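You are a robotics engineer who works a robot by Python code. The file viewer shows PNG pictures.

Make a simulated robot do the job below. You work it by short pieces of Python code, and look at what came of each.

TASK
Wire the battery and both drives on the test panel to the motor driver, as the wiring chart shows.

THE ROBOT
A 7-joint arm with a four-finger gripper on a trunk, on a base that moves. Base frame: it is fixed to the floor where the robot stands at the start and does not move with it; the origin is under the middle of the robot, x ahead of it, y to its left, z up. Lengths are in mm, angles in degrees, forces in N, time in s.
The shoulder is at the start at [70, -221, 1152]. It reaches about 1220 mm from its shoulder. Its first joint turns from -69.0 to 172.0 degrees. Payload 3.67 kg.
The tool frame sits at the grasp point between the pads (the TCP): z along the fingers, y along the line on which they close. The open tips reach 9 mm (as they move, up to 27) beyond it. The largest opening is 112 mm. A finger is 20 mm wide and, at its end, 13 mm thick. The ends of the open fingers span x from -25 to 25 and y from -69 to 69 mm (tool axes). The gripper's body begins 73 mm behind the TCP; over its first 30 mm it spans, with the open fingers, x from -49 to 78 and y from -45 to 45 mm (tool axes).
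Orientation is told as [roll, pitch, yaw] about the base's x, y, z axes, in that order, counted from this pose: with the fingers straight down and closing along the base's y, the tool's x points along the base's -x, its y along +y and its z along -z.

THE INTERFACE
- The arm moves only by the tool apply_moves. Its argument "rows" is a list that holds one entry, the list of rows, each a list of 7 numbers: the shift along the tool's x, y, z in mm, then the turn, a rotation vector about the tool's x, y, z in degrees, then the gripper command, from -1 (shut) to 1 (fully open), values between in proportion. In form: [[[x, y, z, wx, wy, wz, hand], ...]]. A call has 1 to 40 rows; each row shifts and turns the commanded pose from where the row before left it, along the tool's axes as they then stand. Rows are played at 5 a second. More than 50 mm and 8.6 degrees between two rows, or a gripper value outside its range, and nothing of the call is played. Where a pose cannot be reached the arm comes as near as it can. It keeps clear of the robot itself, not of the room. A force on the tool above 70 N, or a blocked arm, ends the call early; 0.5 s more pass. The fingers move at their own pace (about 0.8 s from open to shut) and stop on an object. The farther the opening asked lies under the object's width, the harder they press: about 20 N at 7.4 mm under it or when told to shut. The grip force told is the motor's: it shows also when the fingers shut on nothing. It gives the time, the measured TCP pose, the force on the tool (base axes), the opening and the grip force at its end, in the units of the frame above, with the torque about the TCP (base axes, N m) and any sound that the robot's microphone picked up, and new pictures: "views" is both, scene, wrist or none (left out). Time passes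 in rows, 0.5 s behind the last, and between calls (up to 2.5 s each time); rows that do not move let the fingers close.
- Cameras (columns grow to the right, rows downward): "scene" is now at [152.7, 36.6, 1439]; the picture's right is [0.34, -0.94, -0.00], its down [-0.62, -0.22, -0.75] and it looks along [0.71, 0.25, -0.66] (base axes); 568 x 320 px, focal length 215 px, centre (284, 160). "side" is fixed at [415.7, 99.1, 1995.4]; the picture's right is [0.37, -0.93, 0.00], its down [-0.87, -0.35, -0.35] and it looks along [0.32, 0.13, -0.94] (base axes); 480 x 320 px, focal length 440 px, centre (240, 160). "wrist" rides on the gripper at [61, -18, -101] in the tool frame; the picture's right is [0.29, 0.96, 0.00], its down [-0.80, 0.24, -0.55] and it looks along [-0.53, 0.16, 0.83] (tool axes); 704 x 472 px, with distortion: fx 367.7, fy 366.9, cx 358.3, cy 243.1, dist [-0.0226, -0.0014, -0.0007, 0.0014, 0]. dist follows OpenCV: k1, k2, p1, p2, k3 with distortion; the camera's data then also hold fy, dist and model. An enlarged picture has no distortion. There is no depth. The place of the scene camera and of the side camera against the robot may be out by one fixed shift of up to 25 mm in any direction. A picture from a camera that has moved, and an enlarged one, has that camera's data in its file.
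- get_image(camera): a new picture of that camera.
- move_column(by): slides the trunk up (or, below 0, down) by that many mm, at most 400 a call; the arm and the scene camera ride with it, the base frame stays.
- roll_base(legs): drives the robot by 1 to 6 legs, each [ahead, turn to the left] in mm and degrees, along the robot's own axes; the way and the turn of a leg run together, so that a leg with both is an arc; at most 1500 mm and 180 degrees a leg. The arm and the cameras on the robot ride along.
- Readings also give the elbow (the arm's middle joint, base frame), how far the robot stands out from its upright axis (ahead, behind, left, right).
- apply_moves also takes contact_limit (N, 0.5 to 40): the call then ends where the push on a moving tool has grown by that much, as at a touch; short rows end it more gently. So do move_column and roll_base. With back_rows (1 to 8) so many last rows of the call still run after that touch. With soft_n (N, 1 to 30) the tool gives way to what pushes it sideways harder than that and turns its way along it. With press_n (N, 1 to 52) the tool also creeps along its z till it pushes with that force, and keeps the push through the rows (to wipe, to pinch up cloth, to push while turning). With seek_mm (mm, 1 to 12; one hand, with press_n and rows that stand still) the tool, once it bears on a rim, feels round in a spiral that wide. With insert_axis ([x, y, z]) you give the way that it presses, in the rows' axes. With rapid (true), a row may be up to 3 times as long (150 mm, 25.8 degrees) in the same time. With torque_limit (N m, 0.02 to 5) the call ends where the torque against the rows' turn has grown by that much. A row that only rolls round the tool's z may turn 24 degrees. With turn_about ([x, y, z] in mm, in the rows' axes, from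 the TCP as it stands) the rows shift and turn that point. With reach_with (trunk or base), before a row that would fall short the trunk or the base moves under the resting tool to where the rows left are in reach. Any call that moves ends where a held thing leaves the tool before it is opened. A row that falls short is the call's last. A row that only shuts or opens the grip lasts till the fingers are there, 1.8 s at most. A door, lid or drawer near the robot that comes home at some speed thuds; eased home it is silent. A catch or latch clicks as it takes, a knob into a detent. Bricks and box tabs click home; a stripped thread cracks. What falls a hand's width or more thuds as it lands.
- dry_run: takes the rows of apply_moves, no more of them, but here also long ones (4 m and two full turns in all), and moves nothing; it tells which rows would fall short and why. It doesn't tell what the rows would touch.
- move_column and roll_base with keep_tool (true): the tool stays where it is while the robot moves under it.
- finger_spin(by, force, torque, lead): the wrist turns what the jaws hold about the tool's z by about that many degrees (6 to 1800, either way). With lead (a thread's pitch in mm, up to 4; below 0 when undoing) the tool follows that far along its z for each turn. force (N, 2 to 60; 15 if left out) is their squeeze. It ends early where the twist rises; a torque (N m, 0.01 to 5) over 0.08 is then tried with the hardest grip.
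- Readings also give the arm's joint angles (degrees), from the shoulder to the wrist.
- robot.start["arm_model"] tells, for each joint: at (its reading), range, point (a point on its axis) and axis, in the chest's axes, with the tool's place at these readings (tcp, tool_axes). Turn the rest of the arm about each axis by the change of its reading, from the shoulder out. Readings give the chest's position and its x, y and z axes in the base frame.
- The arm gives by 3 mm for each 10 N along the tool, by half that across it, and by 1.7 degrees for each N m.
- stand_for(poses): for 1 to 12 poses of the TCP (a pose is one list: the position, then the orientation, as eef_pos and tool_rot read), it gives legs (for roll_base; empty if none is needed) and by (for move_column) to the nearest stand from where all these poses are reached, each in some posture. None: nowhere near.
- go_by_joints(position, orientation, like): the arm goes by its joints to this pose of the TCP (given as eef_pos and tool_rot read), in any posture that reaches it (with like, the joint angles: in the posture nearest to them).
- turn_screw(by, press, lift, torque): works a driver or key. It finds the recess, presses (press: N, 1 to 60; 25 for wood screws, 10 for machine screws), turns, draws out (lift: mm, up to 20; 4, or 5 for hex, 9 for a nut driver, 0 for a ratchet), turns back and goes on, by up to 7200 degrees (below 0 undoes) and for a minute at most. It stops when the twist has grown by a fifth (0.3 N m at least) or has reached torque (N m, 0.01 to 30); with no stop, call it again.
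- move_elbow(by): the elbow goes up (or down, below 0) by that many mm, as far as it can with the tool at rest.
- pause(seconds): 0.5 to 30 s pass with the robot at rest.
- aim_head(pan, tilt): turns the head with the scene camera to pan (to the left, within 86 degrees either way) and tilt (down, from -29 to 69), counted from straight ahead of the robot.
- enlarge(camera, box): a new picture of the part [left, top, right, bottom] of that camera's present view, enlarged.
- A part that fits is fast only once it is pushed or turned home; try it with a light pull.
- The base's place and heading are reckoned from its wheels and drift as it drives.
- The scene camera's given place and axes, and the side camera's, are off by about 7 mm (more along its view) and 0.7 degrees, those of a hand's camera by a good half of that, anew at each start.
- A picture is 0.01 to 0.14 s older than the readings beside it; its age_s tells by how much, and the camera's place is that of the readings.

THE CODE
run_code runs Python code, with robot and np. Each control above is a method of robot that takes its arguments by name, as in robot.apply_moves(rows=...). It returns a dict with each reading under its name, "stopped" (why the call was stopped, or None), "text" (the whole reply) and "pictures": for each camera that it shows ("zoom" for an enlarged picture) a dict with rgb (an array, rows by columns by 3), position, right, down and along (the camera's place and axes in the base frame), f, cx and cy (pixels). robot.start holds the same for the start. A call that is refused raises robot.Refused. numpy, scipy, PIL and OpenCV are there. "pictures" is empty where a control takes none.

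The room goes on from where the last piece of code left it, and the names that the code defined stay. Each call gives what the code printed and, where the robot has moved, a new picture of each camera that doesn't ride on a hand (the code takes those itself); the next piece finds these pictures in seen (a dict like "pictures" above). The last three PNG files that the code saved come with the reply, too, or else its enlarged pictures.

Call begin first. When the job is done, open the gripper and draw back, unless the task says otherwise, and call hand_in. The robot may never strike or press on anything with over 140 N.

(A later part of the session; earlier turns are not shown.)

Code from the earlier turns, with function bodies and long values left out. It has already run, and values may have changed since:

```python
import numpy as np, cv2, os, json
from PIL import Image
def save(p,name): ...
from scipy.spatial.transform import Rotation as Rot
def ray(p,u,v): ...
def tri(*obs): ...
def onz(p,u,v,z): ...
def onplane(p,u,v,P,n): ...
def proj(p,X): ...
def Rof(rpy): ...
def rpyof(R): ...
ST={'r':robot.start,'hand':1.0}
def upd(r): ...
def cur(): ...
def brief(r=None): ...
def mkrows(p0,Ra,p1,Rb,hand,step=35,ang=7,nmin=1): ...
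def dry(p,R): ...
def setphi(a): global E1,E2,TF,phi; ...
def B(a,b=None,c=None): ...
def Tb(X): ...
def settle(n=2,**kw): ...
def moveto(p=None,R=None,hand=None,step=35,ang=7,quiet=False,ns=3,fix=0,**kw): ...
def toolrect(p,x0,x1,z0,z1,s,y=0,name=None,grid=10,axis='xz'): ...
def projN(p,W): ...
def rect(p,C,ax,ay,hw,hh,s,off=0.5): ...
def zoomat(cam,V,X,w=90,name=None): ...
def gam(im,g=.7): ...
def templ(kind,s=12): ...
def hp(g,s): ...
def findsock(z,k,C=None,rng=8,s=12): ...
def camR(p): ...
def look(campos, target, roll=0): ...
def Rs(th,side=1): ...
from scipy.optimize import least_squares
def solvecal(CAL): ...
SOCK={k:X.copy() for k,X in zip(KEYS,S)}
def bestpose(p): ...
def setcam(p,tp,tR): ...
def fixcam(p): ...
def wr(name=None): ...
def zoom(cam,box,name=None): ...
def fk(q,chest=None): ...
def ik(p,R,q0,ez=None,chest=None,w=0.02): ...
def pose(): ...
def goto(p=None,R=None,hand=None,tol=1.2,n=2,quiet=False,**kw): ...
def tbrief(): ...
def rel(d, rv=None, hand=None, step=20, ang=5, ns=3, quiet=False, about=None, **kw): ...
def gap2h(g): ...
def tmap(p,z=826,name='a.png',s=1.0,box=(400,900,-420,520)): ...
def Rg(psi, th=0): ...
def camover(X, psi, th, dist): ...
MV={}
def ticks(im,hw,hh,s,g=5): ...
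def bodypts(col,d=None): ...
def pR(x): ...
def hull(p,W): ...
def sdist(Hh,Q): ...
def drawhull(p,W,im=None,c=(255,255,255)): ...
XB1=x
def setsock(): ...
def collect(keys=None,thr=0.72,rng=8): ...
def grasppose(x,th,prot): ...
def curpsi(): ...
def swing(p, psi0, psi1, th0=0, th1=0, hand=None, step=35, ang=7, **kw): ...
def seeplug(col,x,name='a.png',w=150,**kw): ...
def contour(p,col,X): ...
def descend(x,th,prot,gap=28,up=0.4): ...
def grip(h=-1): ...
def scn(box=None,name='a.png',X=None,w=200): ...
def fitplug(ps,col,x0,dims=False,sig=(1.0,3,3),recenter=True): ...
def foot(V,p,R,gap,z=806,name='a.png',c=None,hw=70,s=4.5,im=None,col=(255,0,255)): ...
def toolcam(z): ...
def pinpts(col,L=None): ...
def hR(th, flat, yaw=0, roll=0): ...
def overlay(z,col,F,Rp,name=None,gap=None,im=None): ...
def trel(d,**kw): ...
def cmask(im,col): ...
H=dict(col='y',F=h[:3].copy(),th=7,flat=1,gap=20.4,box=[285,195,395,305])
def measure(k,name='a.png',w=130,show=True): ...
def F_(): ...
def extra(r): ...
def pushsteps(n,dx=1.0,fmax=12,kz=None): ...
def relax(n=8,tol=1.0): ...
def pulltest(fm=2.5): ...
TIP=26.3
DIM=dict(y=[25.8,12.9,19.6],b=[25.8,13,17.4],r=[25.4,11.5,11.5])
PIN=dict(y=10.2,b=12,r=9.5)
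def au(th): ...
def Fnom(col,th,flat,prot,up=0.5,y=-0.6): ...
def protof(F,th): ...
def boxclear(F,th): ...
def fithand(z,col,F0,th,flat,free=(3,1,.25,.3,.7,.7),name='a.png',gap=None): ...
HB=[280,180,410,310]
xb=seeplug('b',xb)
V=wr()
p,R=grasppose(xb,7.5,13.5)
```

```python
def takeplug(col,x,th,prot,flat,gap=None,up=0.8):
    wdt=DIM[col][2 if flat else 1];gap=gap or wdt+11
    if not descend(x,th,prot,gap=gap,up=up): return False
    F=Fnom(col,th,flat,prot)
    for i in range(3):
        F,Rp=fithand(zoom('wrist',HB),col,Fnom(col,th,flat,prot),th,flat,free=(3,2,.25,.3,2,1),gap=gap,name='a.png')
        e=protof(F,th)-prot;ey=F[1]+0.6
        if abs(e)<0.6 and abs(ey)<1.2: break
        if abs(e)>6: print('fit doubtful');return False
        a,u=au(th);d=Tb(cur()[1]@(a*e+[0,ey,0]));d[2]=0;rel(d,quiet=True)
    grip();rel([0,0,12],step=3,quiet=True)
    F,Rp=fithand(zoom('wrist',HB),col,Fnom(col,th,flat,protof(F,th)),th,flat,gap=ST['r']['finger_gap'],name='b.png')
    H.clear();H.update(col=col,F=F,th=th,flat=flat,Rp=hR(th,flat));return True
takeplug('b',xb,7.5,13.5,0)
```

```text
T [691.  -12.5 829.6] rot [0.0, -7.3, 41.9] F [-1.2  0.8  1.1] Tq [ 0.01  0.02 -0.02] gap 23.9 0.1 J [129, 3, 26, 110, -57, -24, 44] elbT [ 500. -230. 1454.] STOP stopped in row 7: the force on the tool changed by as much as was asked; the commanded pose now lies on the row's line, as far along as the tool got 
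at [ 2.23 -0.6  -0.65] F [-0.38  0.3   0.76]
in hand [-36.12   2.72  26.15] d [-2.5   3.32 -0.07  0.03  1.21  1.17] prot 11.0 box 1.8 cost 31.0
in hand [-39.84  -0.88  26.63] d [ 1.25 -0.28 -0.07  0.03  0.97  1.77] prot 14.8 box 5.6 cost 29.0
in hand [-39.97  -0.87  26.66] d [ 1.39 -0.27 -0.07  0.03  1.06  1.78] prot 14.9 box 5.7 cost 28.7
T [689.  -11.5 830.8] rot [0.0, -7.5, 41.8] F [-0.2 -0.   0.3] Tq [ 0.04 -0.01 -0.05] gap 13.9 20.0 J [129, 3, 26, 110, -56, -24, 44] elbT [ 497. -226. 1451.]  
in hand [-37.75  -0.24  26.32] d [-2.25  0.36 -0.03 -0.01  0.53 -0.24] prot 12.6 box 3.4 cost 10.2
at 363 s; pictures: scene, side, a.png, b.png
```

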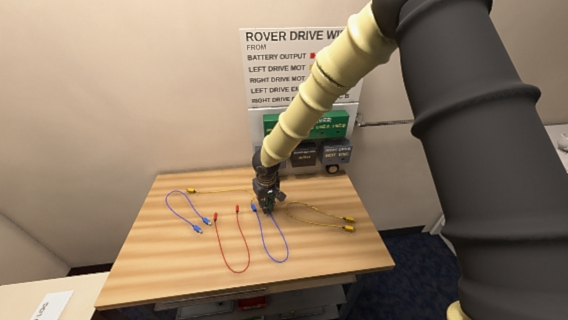

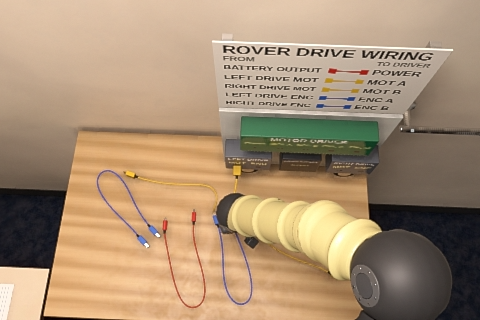

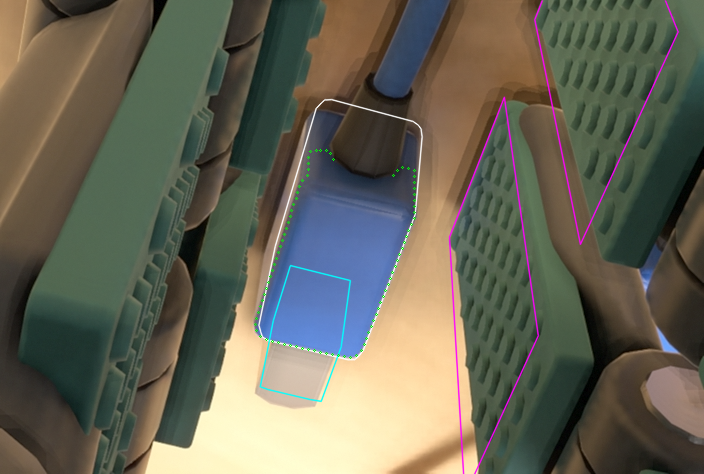

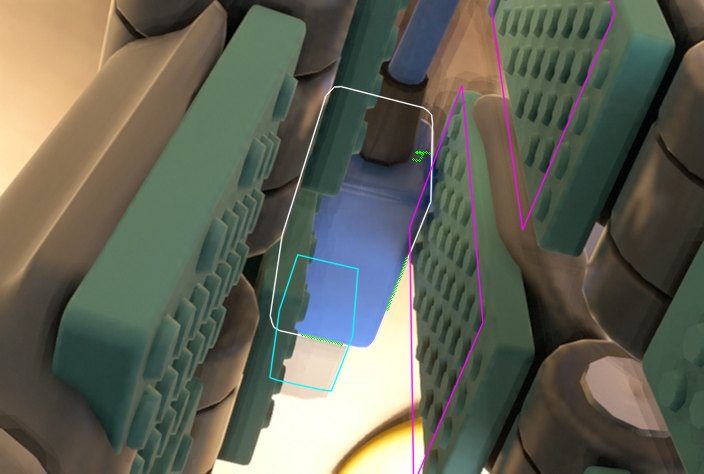

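```python
x,c,ims=fitplug([MV[2,'b']],'b',XB1[:6],sig=(.05,.3,.3));im=ims[0]
for L,cc in((13,(0,255,255)),):
    PIN['b']=L
    for P in pinpts('b'): drawhull(MV[2,'b'],P@pR(x).T+B(x[:3]),im,cc)
Image.fromarray(im).save('a.png')
rel([-10,-20,50],step=8,quiet=True)
swing(B(700,-75,935),22,0,7.5,7.5,step=8,ang=3)
def Rroll(th,ro): return Rot.from_rotvec(E1*np.radians(ro)).as_matrix()@Rg(0,th)
print(np.abs(Rroll(7.5,90)-Rs(7.5)).max())
p=SOCK['LENC']-70*E1-Rs(7.5)@H['F'];print(Tb(p),dry(p,Rs(7.5)))
r=goto(p+[0,0,15],Rroll(7.5,45),n=0,step=8,ang=3)
r=goto(p,Rroll(7.5,90),n=0,step=8,ang=3)
wr('b.png')
```

```text
T [700.4 -75.8 935. ] rot [0.1, -7.7, 19.8] F [ 0.2 -0.  -0. ] Tq [0.05 0.   0.  ] gap 13.9 20.2 J [139, 8, 23, 113, -46, -31, 52] elbT [ 435. -275. 1522.]  
1.1482114207949747e-16
[714.84 -93.27 910.34] every row is in reach
T [716.5 -92.2 925.9] rot [45.0, -5.4, 14.2] F [ 0.1 -0.1  0.1] Tq [ 0.01 -0.03 -0.05] gap 13.9 19.5 J [118, 47, 45, 112, -38, -25, 26] elbT [ 417. -583. 1305.]  
T [713.1 -93.8 911. ] rot [90.1, 0.0, 11.8] F [0.1 0.  0. ] Tq [ 0.01  0.03 -0.02] gap 13.9 20.3 J [65, 58, 94, 105, 1, -35, -22] elbT [ 350. -643. 1026.]
at 375 s; pictures: scene, side, a.png, b.png
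```

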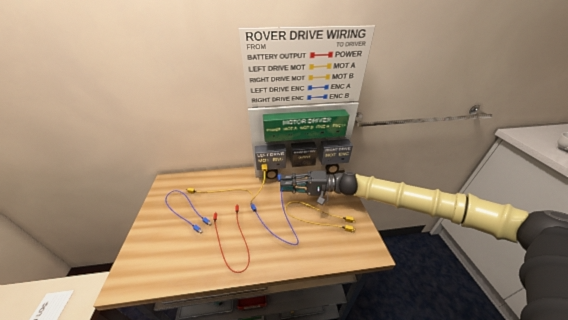

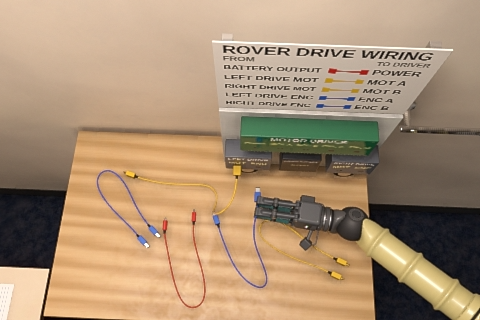

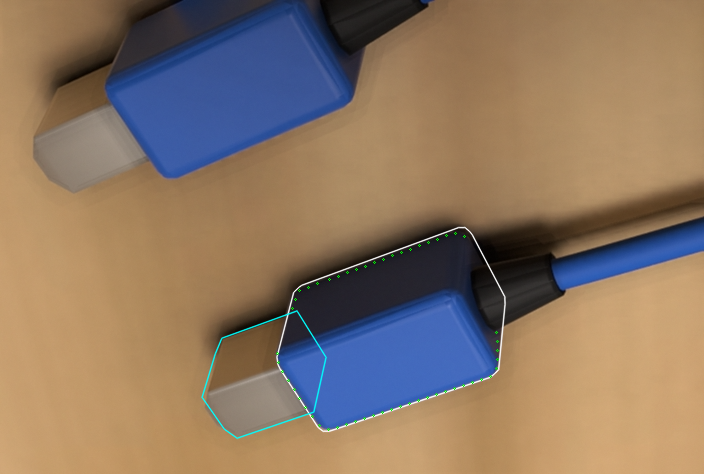

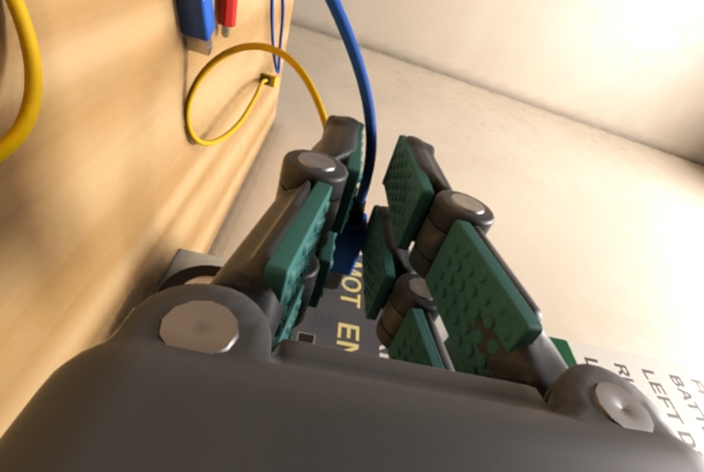

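```python
PIN['b']=12.8
def pinpts(col,L=None):
    L=L or PIN[col];q=np.arange(16)*np.pi/8;out=[]
    if col=='b':
        return [np.array([[a,b*(4-c),d*(6-c)] for a,c in((0,0),(L-2,0),(L,1.3)) for b in(1,-1) for d in(1,-1)])]
    for zc in((4.5,-4.5) if col=='y' else (0,)):
        r=2 if col=='y' else 2.75
        out.append(np.vstack([np.c_[0*q+a,rr*np.cos(q),zc+rr*np.sin(q)] for a,rr in((0,r),(L-1.2,r),(L,r-1))]))
    return out
o,s_=measure('LENC',None)
rel([o[0]-30,0,0],step=4,contact_limit=3);o,s_=measure('LENC','a.png')
rel([o[0]-10,o[1],o[2]],step=4,contact_limit=3);o,s_=measure('LENC','b.png',w=110)
sp=robot.get_image(camera='side')['pictures']['side'];z1=zoom('side',[235,150,305,200]);z2=scn(X=SOCK['LENC']-20*E1+[0,0,20],w=70,name=None)
Image.fromarray(np.hstack([z1['rgb'],z2['rgb']])).save('c.png')
```

```text
LENC: gap 58.18 de2 0.52 dz -0.89 score 0.57 map [-0.4 -0.7] yaw -0.22 pitch -0.03 roll -0.18
T [743.1 -94.5 910.1] rot [90.1, -0.1, 11.9] F [ 0.   0.1 -0.1] Tq [ 0.01 -0.    0.02] gap 13.9 19.7 J [66, 56, 94, 101, 1, -37, -22] elbT [ 369. -630. 1024.]  
LENC: gap 28.63 de2 0.56 dz 0.19 score 0.82 map [-0.8 -0.3] yaw -0.26 pitch 0.11 roll -0.07
T [760.2 -92.6 908.6] rot [90.1, -0.1, 11.9] F [ 0.2 -0.1 -0.2] Tq [-0.05 -0.01  0.02] gap 13.9 20.1 J [67, 54, 94, 99, 1, -38, -21] elbT [ 379. -619. 1025.]  
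LENC: gap 11.94 de2 -1.03 dz 0.69 score 0.61 map [-0.5 -0.9] yaw -0.24 pitch 0.07 roll -0.16
at 379 s; pictures: scene, side, a.png, b.png, c.png
```

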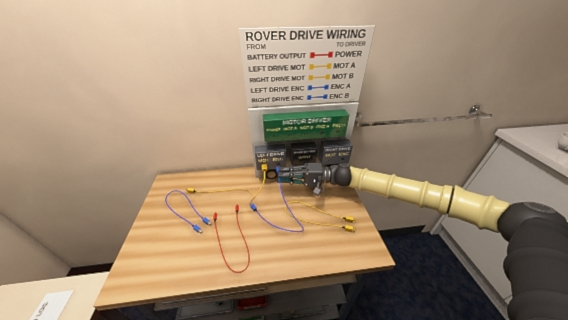

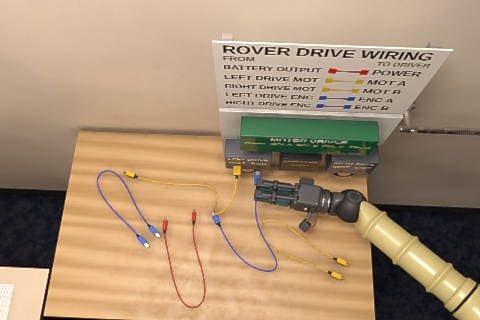

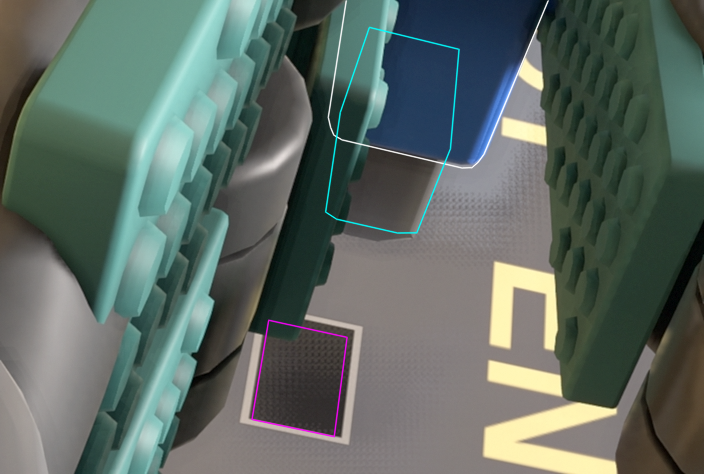

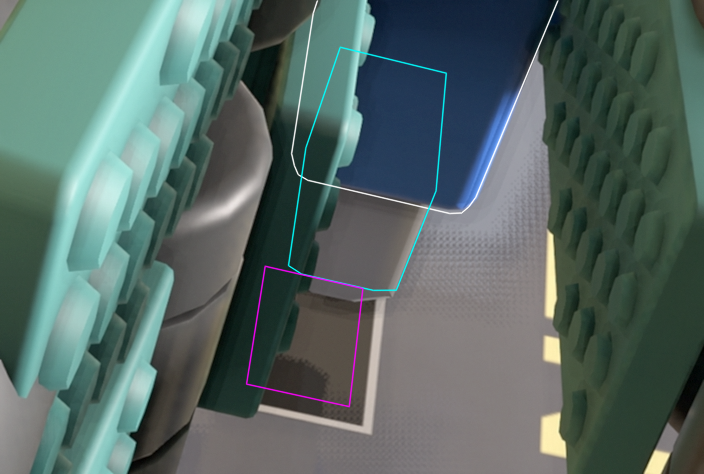

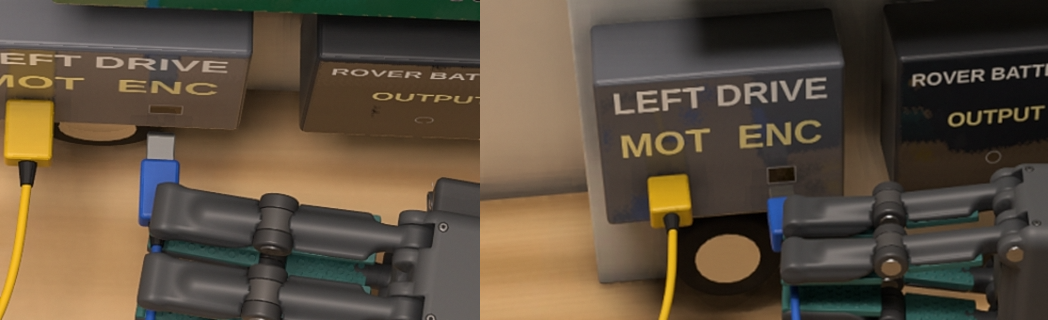

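```python
sp=robot.get_image(camera='side')['pictures']['side']
# rough fix of the side camera from known points
def sidefix(p):
    q=dict(p);q['position']=np.array(p['position'])+SDO;return q
X=onplane(z1,165.5,109.5,SOCK['LENC'],E1);print(Tb(X-SOCK['LENC']))
X=onplane(z1,424.5,120,SOCK['BAT'],E1);print(Tb(X-SOCK['BAT']))
o1,d1=ray(z1,165.5,109.5);v=SOCK['LENC']-o1;SDO=v-d1*(v@d1);SDO+=d1*18;print(Tb(SDO))
def topview(k,name='b.png',dz=4,hw=24,s=12):
    q=sidefix(robot.get_image(camera='side')['pictures']['side']);u,v=proj(q,SOCK[k]-15*E1)
    z=sidefix(zoom('side',[u-30,v-20,u+30,v+20]))
    im=ticks(gam(rect(z,SOCK[k]-15*E1+[0,0,dz],-E2,-E1,hw,hw,s)),hw,hw,s,1)
    if name: Image.fromarray(im).save(name)
    return im
rel([o[0]-5,-0.9,0.6],step=2,contact_limit=3);o,s_=measure('LENC','a.png',w=100);topview('LENC');
```

```text
[  0.    -6.05 -37.98]
[  0.    -8.57 -38.13]
[ 18.11   4.57 -12.79]
T [768.7 -93.8 910.5] rot [90.1, -0.1, 11.9] F [0.2 0.3 0.2] Tq [ 0.02 -0.02 -0.01] gap 13.9 19.9 J [68, 54, 93, 97, 1, -39, -21] elbT [ 382. -622. 1023.]  
LENC: gap 2.97 de2 0.71 dz 3.59 score 0.27 map [-0.1  4.1] yaw -0.23 pitch 0.10 roll -0.14
at 381 s; pictures: scene, side, a.png, b.png
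```

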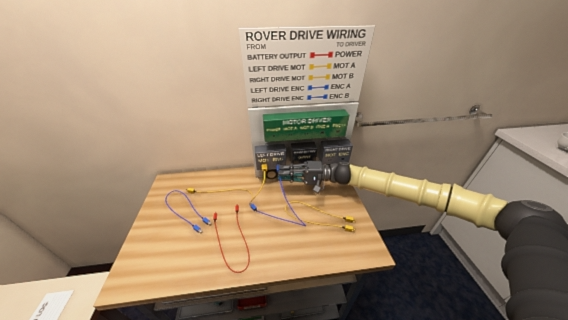

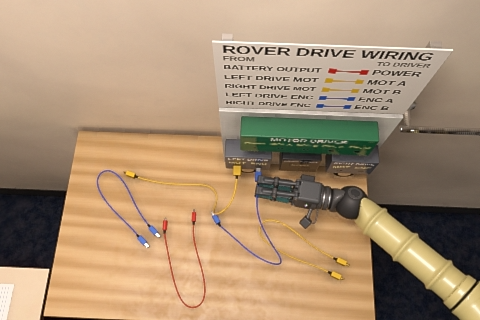

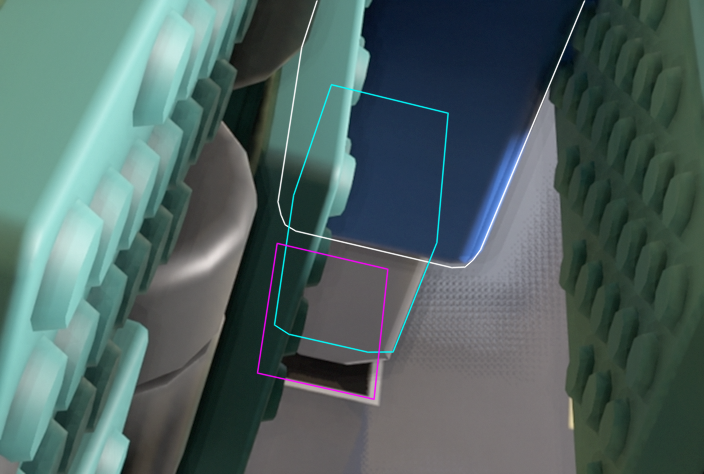

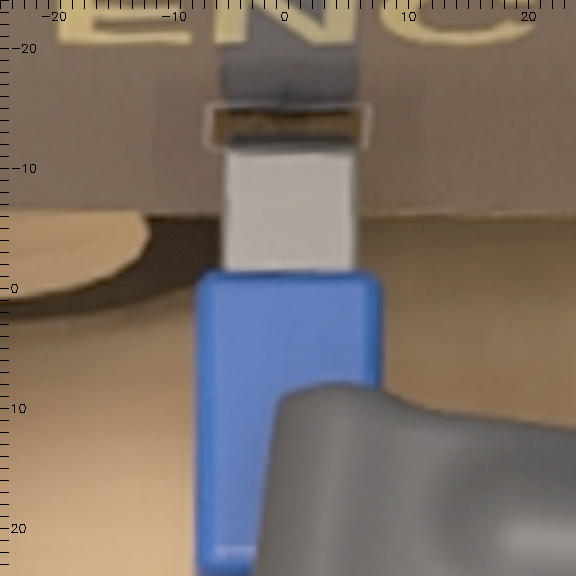

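```python
rel([0,0,-0.5],quiet=True,ns=1)
r=rel([8,0,0],step=0.7,contact_limit=3,ns=2);print(Tb(pose()[0]))
pushsteps(4,fmax=9);o,s_=measure('LENC','a.png',w=100);topview('LENC');
```

```text
T [772.5 -94.5 909.8] rot [90.0, 0.1, 11.9] F [-0.7  0.1 -1.7] Tq [-0.05  0.12 -0.02] gap 13.9 20.0 J [68, 54, 93, 97, 1, -39, -20] elbT [ 385. -618. 1029.] STOP stopped in row 7: the force on the tool changed by as much as was asked; the commanded pose now lies on the row's line, as far along as the tool got 
[772.5  -93.82 910.11]
0 pos [772.5 -93.8 910.1] F [-1.  -0.1 -2.2] Tq [-0.05  0.11  0.04] gap 13.9 []
1 pos [775.  -94.  910.7] F [-1.8  0.8 -3. ] Tq [-0.03  0.15  0.05] gap 13.9 []
2 pos [775.3 -94.2 910.8] F [-3.3 -0.5 -1.2] Tq [-0.03  0.01  0.06] gap 13.9 []
3 pos [776.1 -94.1 910.6] F [-3.9  0.4  0.8] Tq [0.03 0.01 0.07] gap 13.9 []
LENC: gap -4.03 de2 -0.08 dz -0.14 score 0.36 map [-0.8  0. ] yaw 0.09 pitch -0.09 roll -0.09
at 387 s; pictures: scene, side, a.png, b.png
```

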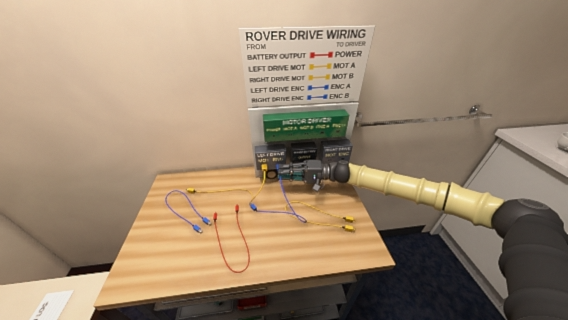

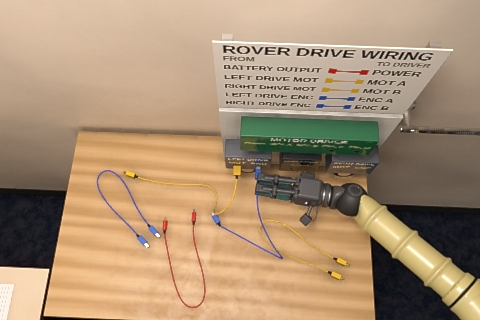

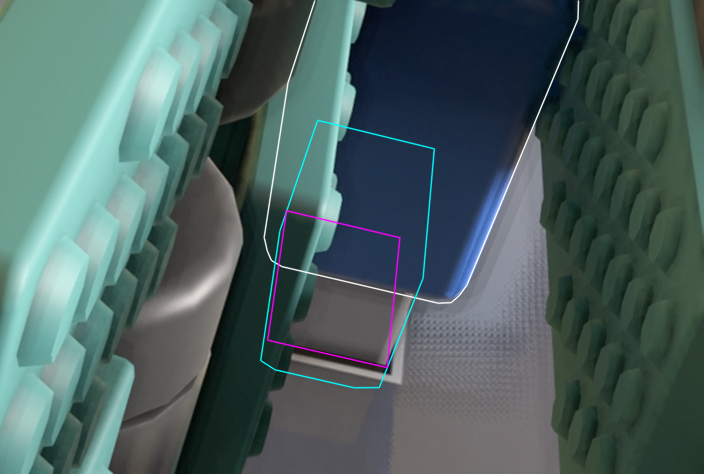

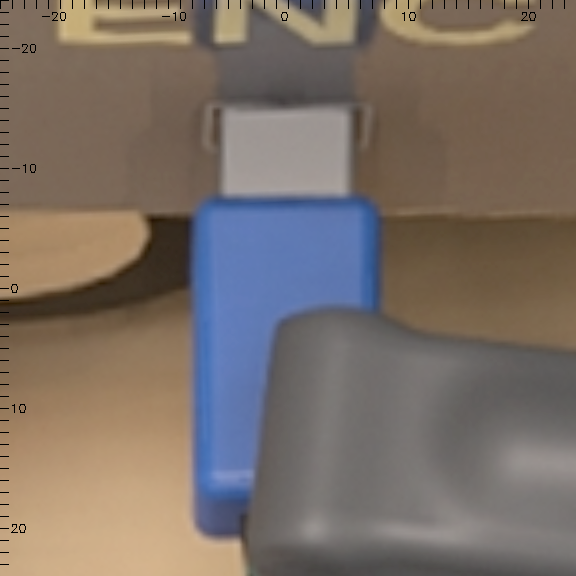

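```python
def pushsteps(n,dx=1.0,fmax=12,after=3):
    heard=None
    for i in range(n):
        f=F_();R=cur()[1];ft=R.T@B([0,f[1],f[2]]);corr=Tb(R@(ft*np.array([.1,.1,.2])));corr[0]=0
        corr=np.clip(corr,-.5,.5)
        r=rel(np.array([dx,0,0])+corr,ns=3,quiet=True);f=F_();ex=extra(r)
        print(i,'pos',Tb(pose()[0]).round(1),'F',f.round(1),'Tq',Tb(r['ft_torque']),'gap',r['finger_gap'],ex)
        if ex and heard is None: heard=i
        if np.linalg.norm(f)>fmax or r['stopped'] or (heard is not None and i>=heard+after): break
    return heard
pushsteps(13,fmax=17);o,s_=measure('LENC','a.png',w=100);topview('LENC');
```

```text
0 pos [775.9 -94.3 910.1] F [-3.1  0.6 -0.8] Tq [-0.05  0.02  0.08] gap 13.9 []
1 pos [777.5 -93.5 909.8] F [-4.  -0.7  1.1] Tq [ 0.03 -0.04  0.06] gap 13.9 []
2 pos [778.1 -94.  910.8] F [-6.7 -0.8  1.2] Tq [ 0.03 -0.1   0.12] gap 13.9 []
3 pos [778.4 -94.  910.3] F [-7.  -0.6 -0.1] Tq [-0.    0.02  0.09] gap 13.9 []
4 pos [778.4 -94.  910.3] F [-8.  -1.  -0.4] Tq [-0.03  0.02  0.15] gap 13.9 []
5 pos [779.5 -94.4 910.3] F [-9.4  0.1 -1.1] Tq [-0.01  0.08  0.22] gap 13.9 []
6 pos [780.5 -94.5 909.6] F [-11.6   0.3  -1.7] Tq [-0.01  0.1   0.29] gap 13.9 []
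7 pos [782.2 -94.1 910. ] F [-9.   0.1  0.7] Tq [-0.   -0.03  0.22] gap 13.9 []
8 pos [783.6 -94.3 910.2] F [-9.1 -0.3  1.2] Tq [-0.02 -0.05  0.14] gap 13.9 ['heard: snap']
9 pos [784.2 -94.4 911.3] F [-9.2  0.7  0.9] Tq [-0.01 -0.06  0.2 ] gap 13.9 []
10 pos [783.4 -95.1 910.8] F [-10.7  -0.5  -0.9] Tq [0.   0.   0.21] gap 13.9 []
11 pos [784.3 -94.6 910.3] F [-16.8  -0.8  -1.4] Tq [-0.04  0.06  0.29] gap 13.9 []
LENC: gap -12.02 de2 0.23 dz 2.29 score 0.29 map [-0.6  2.1] yaw 0.58 pitch -0.20 roll -0.03
at 399 s; pictures: scene, side, a.png, b.png
```

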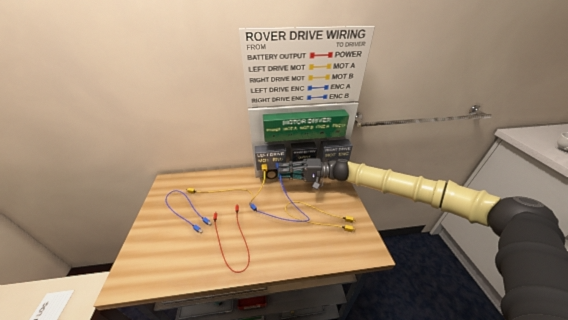

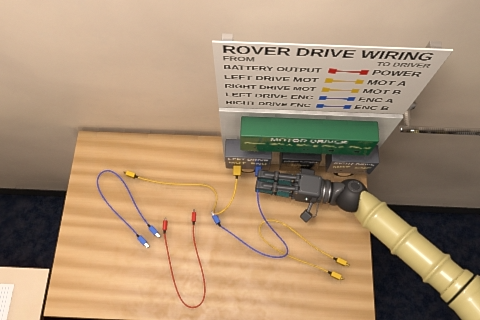

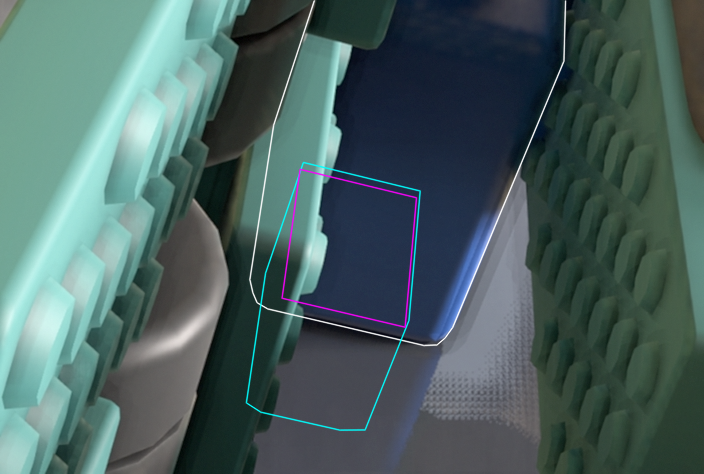

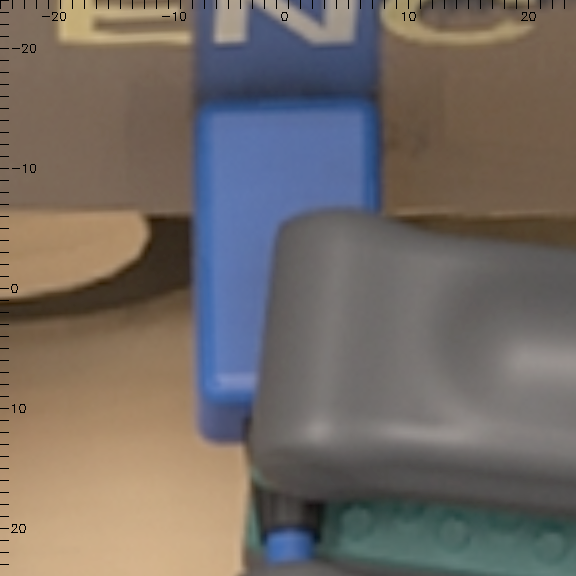

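```python
def unload_and_test(fm=2.5):
    p0=Tb(pose()[0])
    for i in range(12):
        f=F_()
        if f[0]>fm: break
        r=rel([-np.clip((3-f[0])*.15,.5,2),f[1]*.1,f[2]*.1],quiet=True)
        if extra(r): print(extra(r))
    print('pull',F_().round(1),'moved',(Tb(pose()[0])-p0).round(1))
    rel([0.6,0,0],quiet=True)
unload_and_test()
grip(gap2h(27));trel([3,0,-30],step=3,contact_limit=4);wr('a.png')
rel([-40,-10,10],step=8);topview('LENC');
```

```text
pull [2.9 3.  0.3] moved [-0.2  0.   0.3]
T [784.  -95.9 909.4] rot [90.0, 0.1, 12.3] F [0.  0.5 0.1] Tq [-0.03 -0.01  0.01] gap 27.5 0.1 J [68, 53, 93, 95, 1, -41, -20] elbT [ 393. -612. 1025.]  
T [ 776.5 -124.   907.8] rot [90.0, 0.1, 12.3] F [ 0.1 -0.3  0.3] Tq [0.01 0.01 0.01] gap 27.5 0.1 J [68, 55, 92, 95, 2, -43, -21] elbT [ 377. -624. 1032.]  
T [ 736.9 -132.7  918.7] rot [90.0, 0.1, 12.3] F [-0.3 -0.2  0. ] Tq [ 0.02  0.   -0.02] gap 27.5 0.1 J [68, 59, 92, 102, 2, -41, -22] elbT [ 348. -652. 1044.]
at 410 s; pictures: scene, side, a.png, b.png
```

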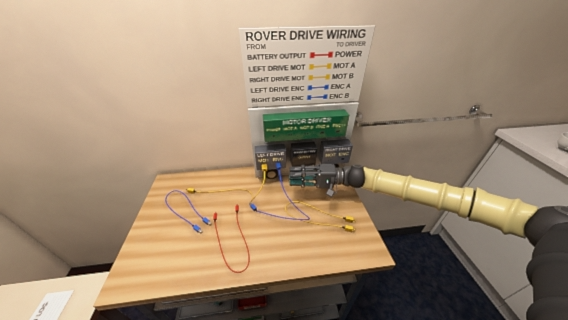

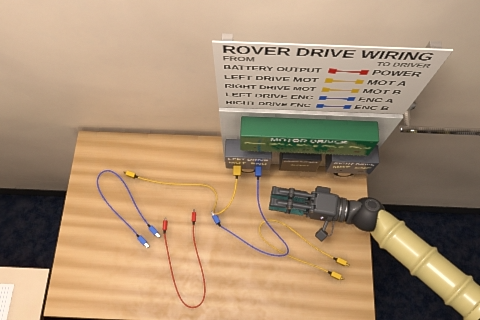

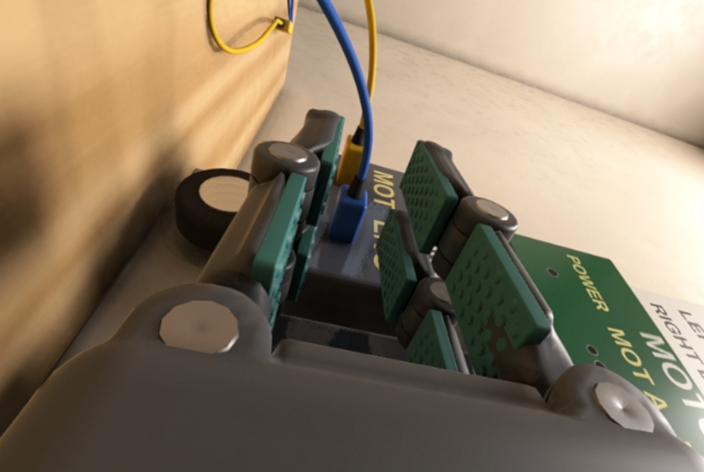

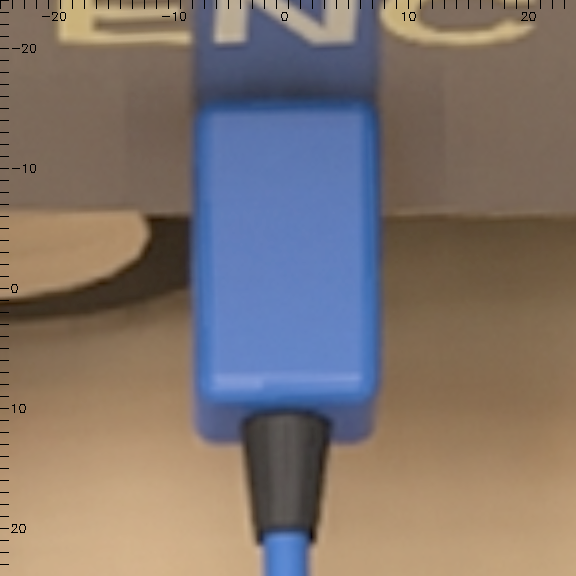

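```python
rel([-30,-20,90],step=15,quiet=True)
goto(B(680,-50,1030),Rg(0,5),n=0,step=20,ang=5)
xr=np.array([721,100,806.6,0,0,0])
p,R=grasppose(xr,5.2,15.7)
goto(p+[0,0,75]+B(-10,0,0),R,hand=gap2h(50),n=0,contact_limit=5)
xr=seeplug('r',xr);V=wr()
p,R=grasppose(xr,5.2,15.7);foot(V,p,R,23,name='b.png');
```

```text
T [ 681.1  -48.8 1028.8] rot [0.2, -5.0, 19.4] F [0.3 0.5 0.2] Tq [-0.02  0.01 -0.04] gap 27.5 0.0 J [134, 25, 46, 112, -61, -58, 65] elbT [ 435. -414. 1473.]  
T [665.  102.5 904.9] rot [0.1, -5.3, 19.3] F [ 0.   0.1 -0.2] Tq [ 0.01 -0.    0.04] gap 50.4 0.1 J [124, 7, 47, 106, -66, -48, 80] elbT [ 515. -253. 1426.]  
plug [721.57 100.31 806.9    2.44  -0.58  -2.05] 4.7
at 425 s; pictures: scene, side, a.png, b.png
```

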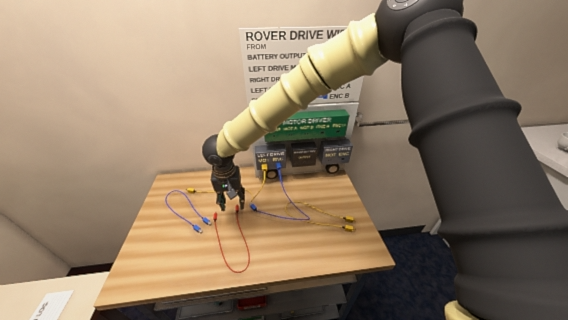

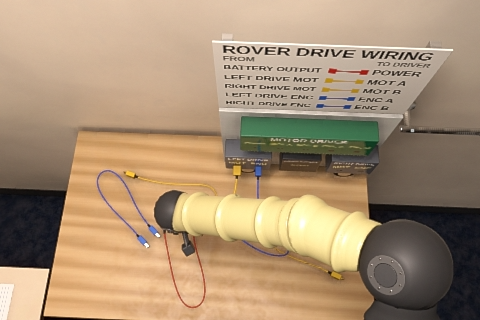

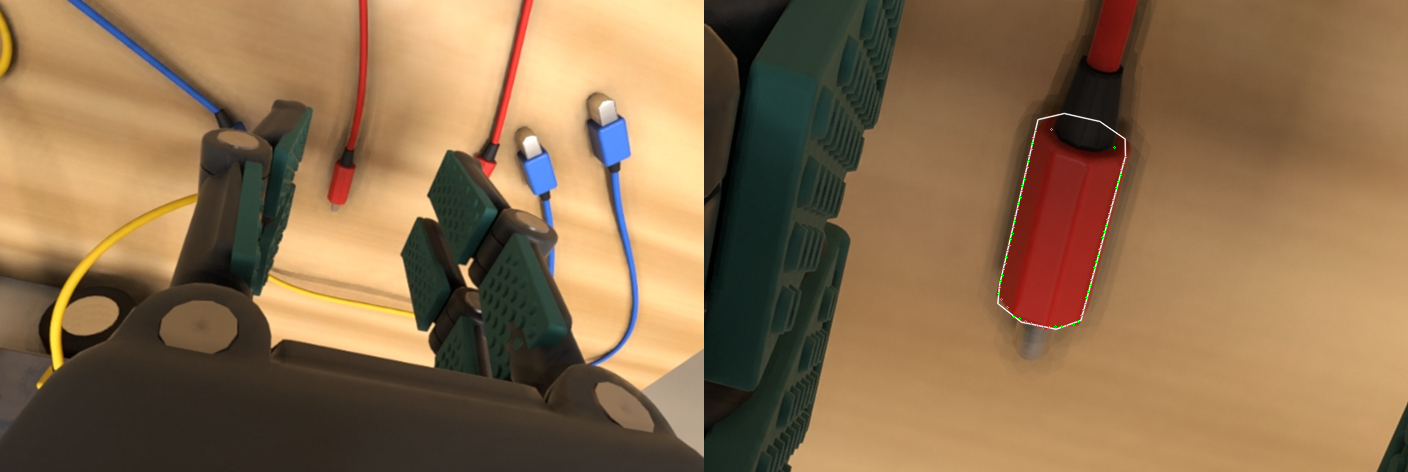

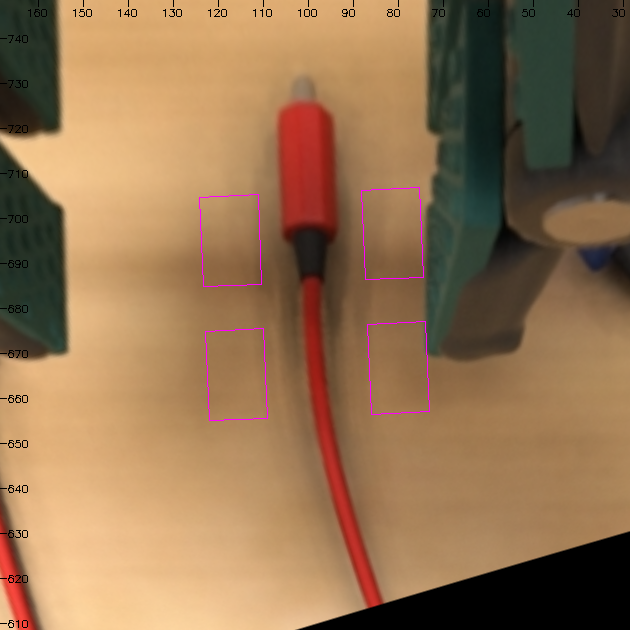

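```python
def takeplug(col,x,th,prot,flat,gap=None,up=0.8):
    wdt=DIM[col][2 if flat else 1];gap=gap or wdt+11
    if not descend(x,th,prot,gap=gap,up=up): return False
    for i in range(5):
        F,Rp=fithand(zoom('wrist',HB),col,Fnom(col,th,flat,prot),th,flat,free=(3,2,.25,.3,2,1),gap=gap,name='a.png')
        e=protof(F,th)-prot;ey=F[1]+0.5
        if abs(e)<0.7 and abs(ey)<1.3 or i==4: break
        if abs(e)>6: print('fit doubtful');return False
        a,u=au(th);d=Tb(cur()[1]@(a*e+[0,ey,0]));d[2]=0;rel(d*.7,quiet=True)
    grip();rel([0,0,12],step=3,quiet=True)
    F,Rp=fithand(zoom('wrist',HB),col,Fnom(col,th,flat,protof(F,th)),th,flat,gap=ST['r']['finger_gap'],name='b.png')
    H.clear();H.update(col=col,F=F,th=th,flat=flat,Rp=hR(th,flat));return True
takeplug('r',xr,5.2,15.7,0,up=0.5)
```

```text
T [680.1  97.4 829.1] rot [0.3, -4.7, 21.6] F [ 0.1 -0.4  0.5] Tq [0.01 0.03 0.04] gap 21.7 0.1 J [118, 5, 43, 104, -70, -44, 78] elbT [ 541. -236. 1375.] STOP stopped in row 7: the force on the tool changed by as much as was asked; the commanded pose now lies on the row's line, as far along as the tool got 
at [-0.05 -1.39  0.02] F [0.21 0.06 0.44]
in hand [-41.34   1.79  27.11] d [ 0.65  2.39 -0.04 -0.02  0.81  0.61] prot 16.3 box 2.6 cost 38.1
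in hand [-40.01  -0.25  26.98] d [-0.69  0.35 -0.04 -0.01  0.77  0.32] prot 15.0 box 1.2 cost 46.9
T [679.6 100.9 829.1] rot [0.3, -4.8, 21.6] F [-0.1  0.   0.5] Tq [ 0.03 -0.03  0.  ] gap 12.8 19.5 J [119, 5, 43, 103, -70, -44, 78] elbT [ 541. -236. 1380.]  
in hand [-40.09  -0.27  26.95] d [ 0.08  0.33  0.   -0.03  0.57  0.11] prot 15.1 box 1.3 cost 44.0
at 436 s; pictures: scene, side, a.png, b.png
```

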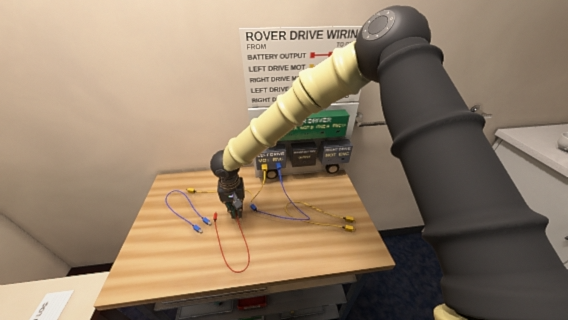

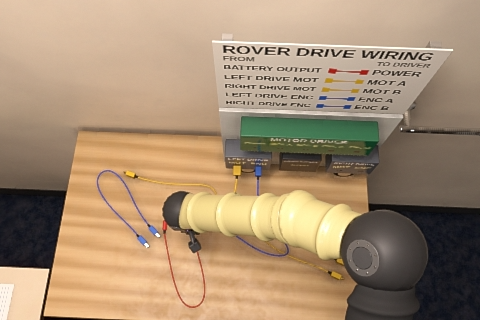

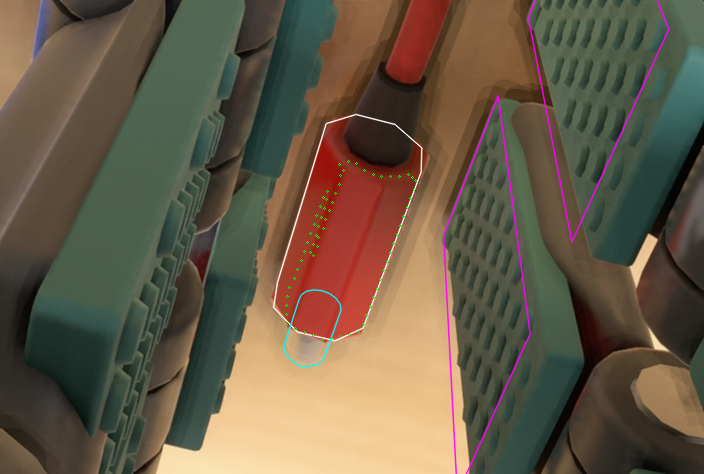

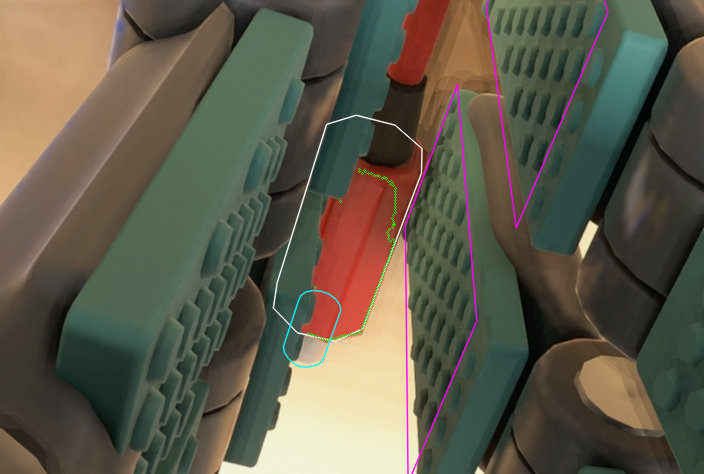

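```python
H['th']=4.8;H['Rp']=hR(4.8,0)
rel([-10,0,130],step=8,quiet=True)
R=Rg(0,6.2);p=SOCK['BAT']-55*E1-R@H['F']
goto(B(690,-179,975),R,n=0,step=8);goto(p,R,n=0,step=6)
o,s_=measure('BAT',None)
F,Rp=fithand(zoom('wrist',HB),'r',H['F'],H['th'],0,name='a.png')
rel([o[0]-25,0,0],step=4,contact_limit=3);o,s_=measure('BAT',None)
rel([o[0]-10,o[1],o[2]],step=4,contact_limit=3);o,s_=measure('BAT','b.png',w=100)
```

```text
T [ 693.6 -181.   974.8] rot [0.0, -6.1, 19.8] F [ 0.2 -0.1 -0.1] Tq [-0.01 -0.03 -0.05] gap 12.8 20.2 J [135, 35, 37, 115, -69, -54, 58] elbT [ 403. -499. 1440.]  
T [ 729.  -176.9  932.9] rot [-0.1, -6.6, 19.3] F [0.2 0.2 0. ] Tq [ 0.02  0.03 -0.02] gap 12.8 19.9 J [130, 33, 36, 110, -71, -51, 58] elbT [ 439. -483. 1415.]  
BAT: gap 44.79 de2 -2.19 dz 0.19 score 0.95 map [-0.7  0.4] yaw -0.31 pitch 1.70 roll 57.27
in hand [-40.35  -0.24  26.97] d [ 0.26  0.03  0.   -0.02  0.37  0.06] prot 15.3 box 0.8 cost 26.8
T [ 747.4 -177.2  933.4] rot [-0.1, -6.6, 19.3] F [ 0.2  0.2 -0.2] Tq [ 0.02 -0.02 -0.02] gap 12.8 19.5 J [128, 32, 37, 107, -69, -52, 56] elbT [ 448. -471. 1413.]  
BAT: gap 25.86 de2 -1.70 dz -0.23 score 0.82 map [-0.3  0.4] yaw -0.22 pitch 1.70 roll 57.27
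T [ 763.5 -180.4  933.5] rot [-0.1, -6.6, 19.3] F [0.3 0.2 0. ] Tq [0.04 0.01 0.01] gap 12.8 19.6 J [127, 32, 38, 105, -69, -53, 54] elbT [ 452. -475. 1406.]  
BAT: gap 10.01 de2 0.87 dz -1.07 score 0.71 map [-0.6  0.1] yaw -0.21 pitch 1.76 roll 57.27
at 454 s; pictures: scene, side, a.png, b.png
```

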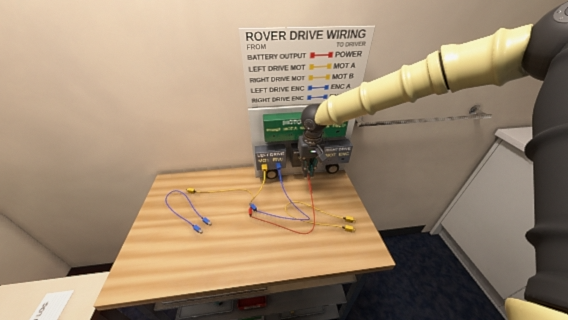

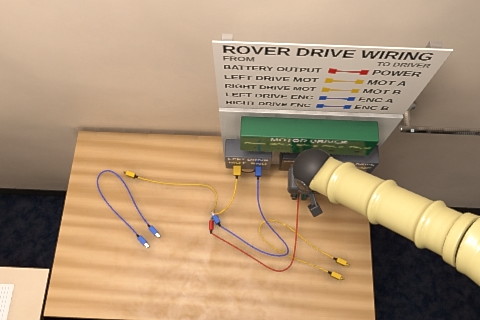

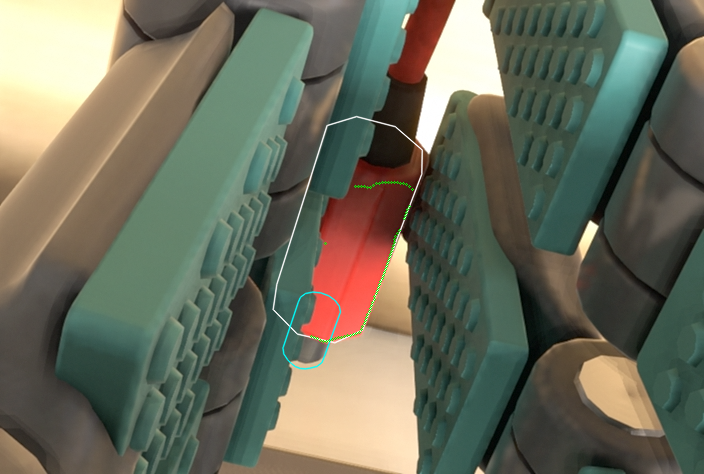

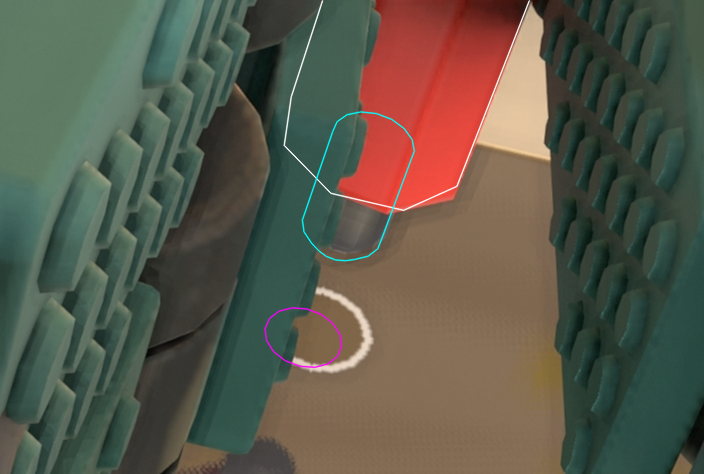

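```python
PIN['r']=9.0
rel([7,0.7,-0.6],step=2,contact_limit=3);o,s_=measure('BAT','a.png',w=90)
```

```text
T [ 769.8 -179.   932.3] rot [-0.1, -6.6, 19.3] F [-0.2  0.3 -0.3] Tq [ 0.01  0.04 -0.01] gap 12.8 20.0 J [127, 32, 38, 104, -68, -53, 54] elbT [ 454. -470. 1402.]  
BAT: gap 3.82 de2 0.22 dz 0.69 score 0.64 map [-0.8  1. ] yaw -0.21 pitch 1.79 roll 57.27
at 456 s; pictures: scene, side, a.png
```

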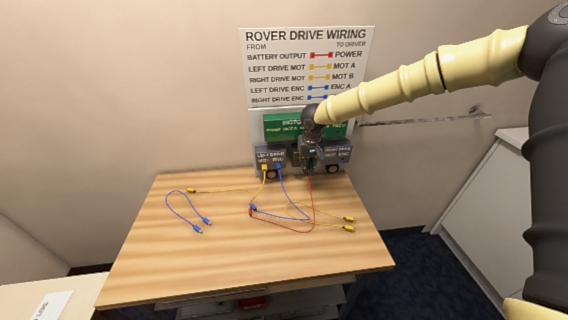

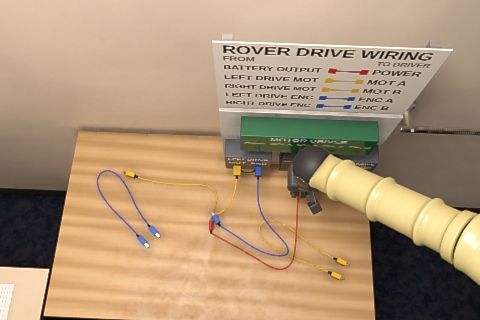

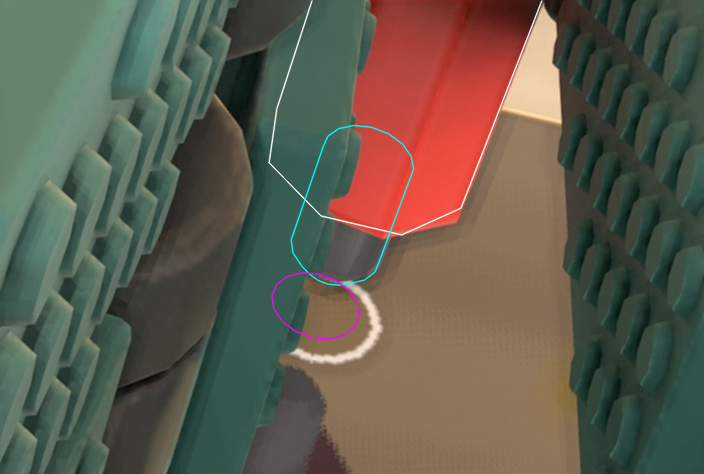

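```python
rel([0,0.2,0.4],quiet=True,ns=1)
r=rel([8,0,0],step=0.7,contact_limit=3,ns=2);print(Tb(pose()[0]));o,s_=measure('BAT','a.png',w=90)
pushsteps(3,fmax=6);o,s_=measure('BAT','b.png',w=90)
```

```text
T [ 776.1 -179.7  931.4] rot [-0.1, -6.7, 19.3] F [0.9 0.3 0.6] Tq [0.01 0.02 0.04] gap 12.8 19.5 J [126, 31, 38, 103, -68, -53, 53] elbT [ 460. -464. 1401.] STOP stopped in row 13: the force on the tool changed by as much as was asked; the commanded pose now lies on the row's line, as far along as the tool got 
[ 776.73 -179.69  931.49]
BAT: gap -2.96 de2 0.17 dz -0.21 score 0.49 map [-0.8 -0.7] yaw -0.24 pitch 1.84 roll 57.27
0 pos [ 776.6 -179.7  931.4] F [0.9 0.3 0.8] Tq [ 0.   -0.08  0.04] gap 12.8 []
1 pos [ 777.  -179.2  931.9] F [-4.4 -0.4 -0.4] Tq [-0.02  0.08 -0.02] gap 12.8 []
2 pos [ 776.8 -179.7  931.3] F [-3.6 -1.3  0.7] Tq [-0.03  0.03 -0.08] gap 12.8 []
BAT: gap -2.90 de2 0.20 dz -0.59 score 0.48 map [-0.9 -1.4] yaw -0.31 pitch 1.63 roll 57.27
at 462 s; pictures: scene, side, a.png, b.png
```

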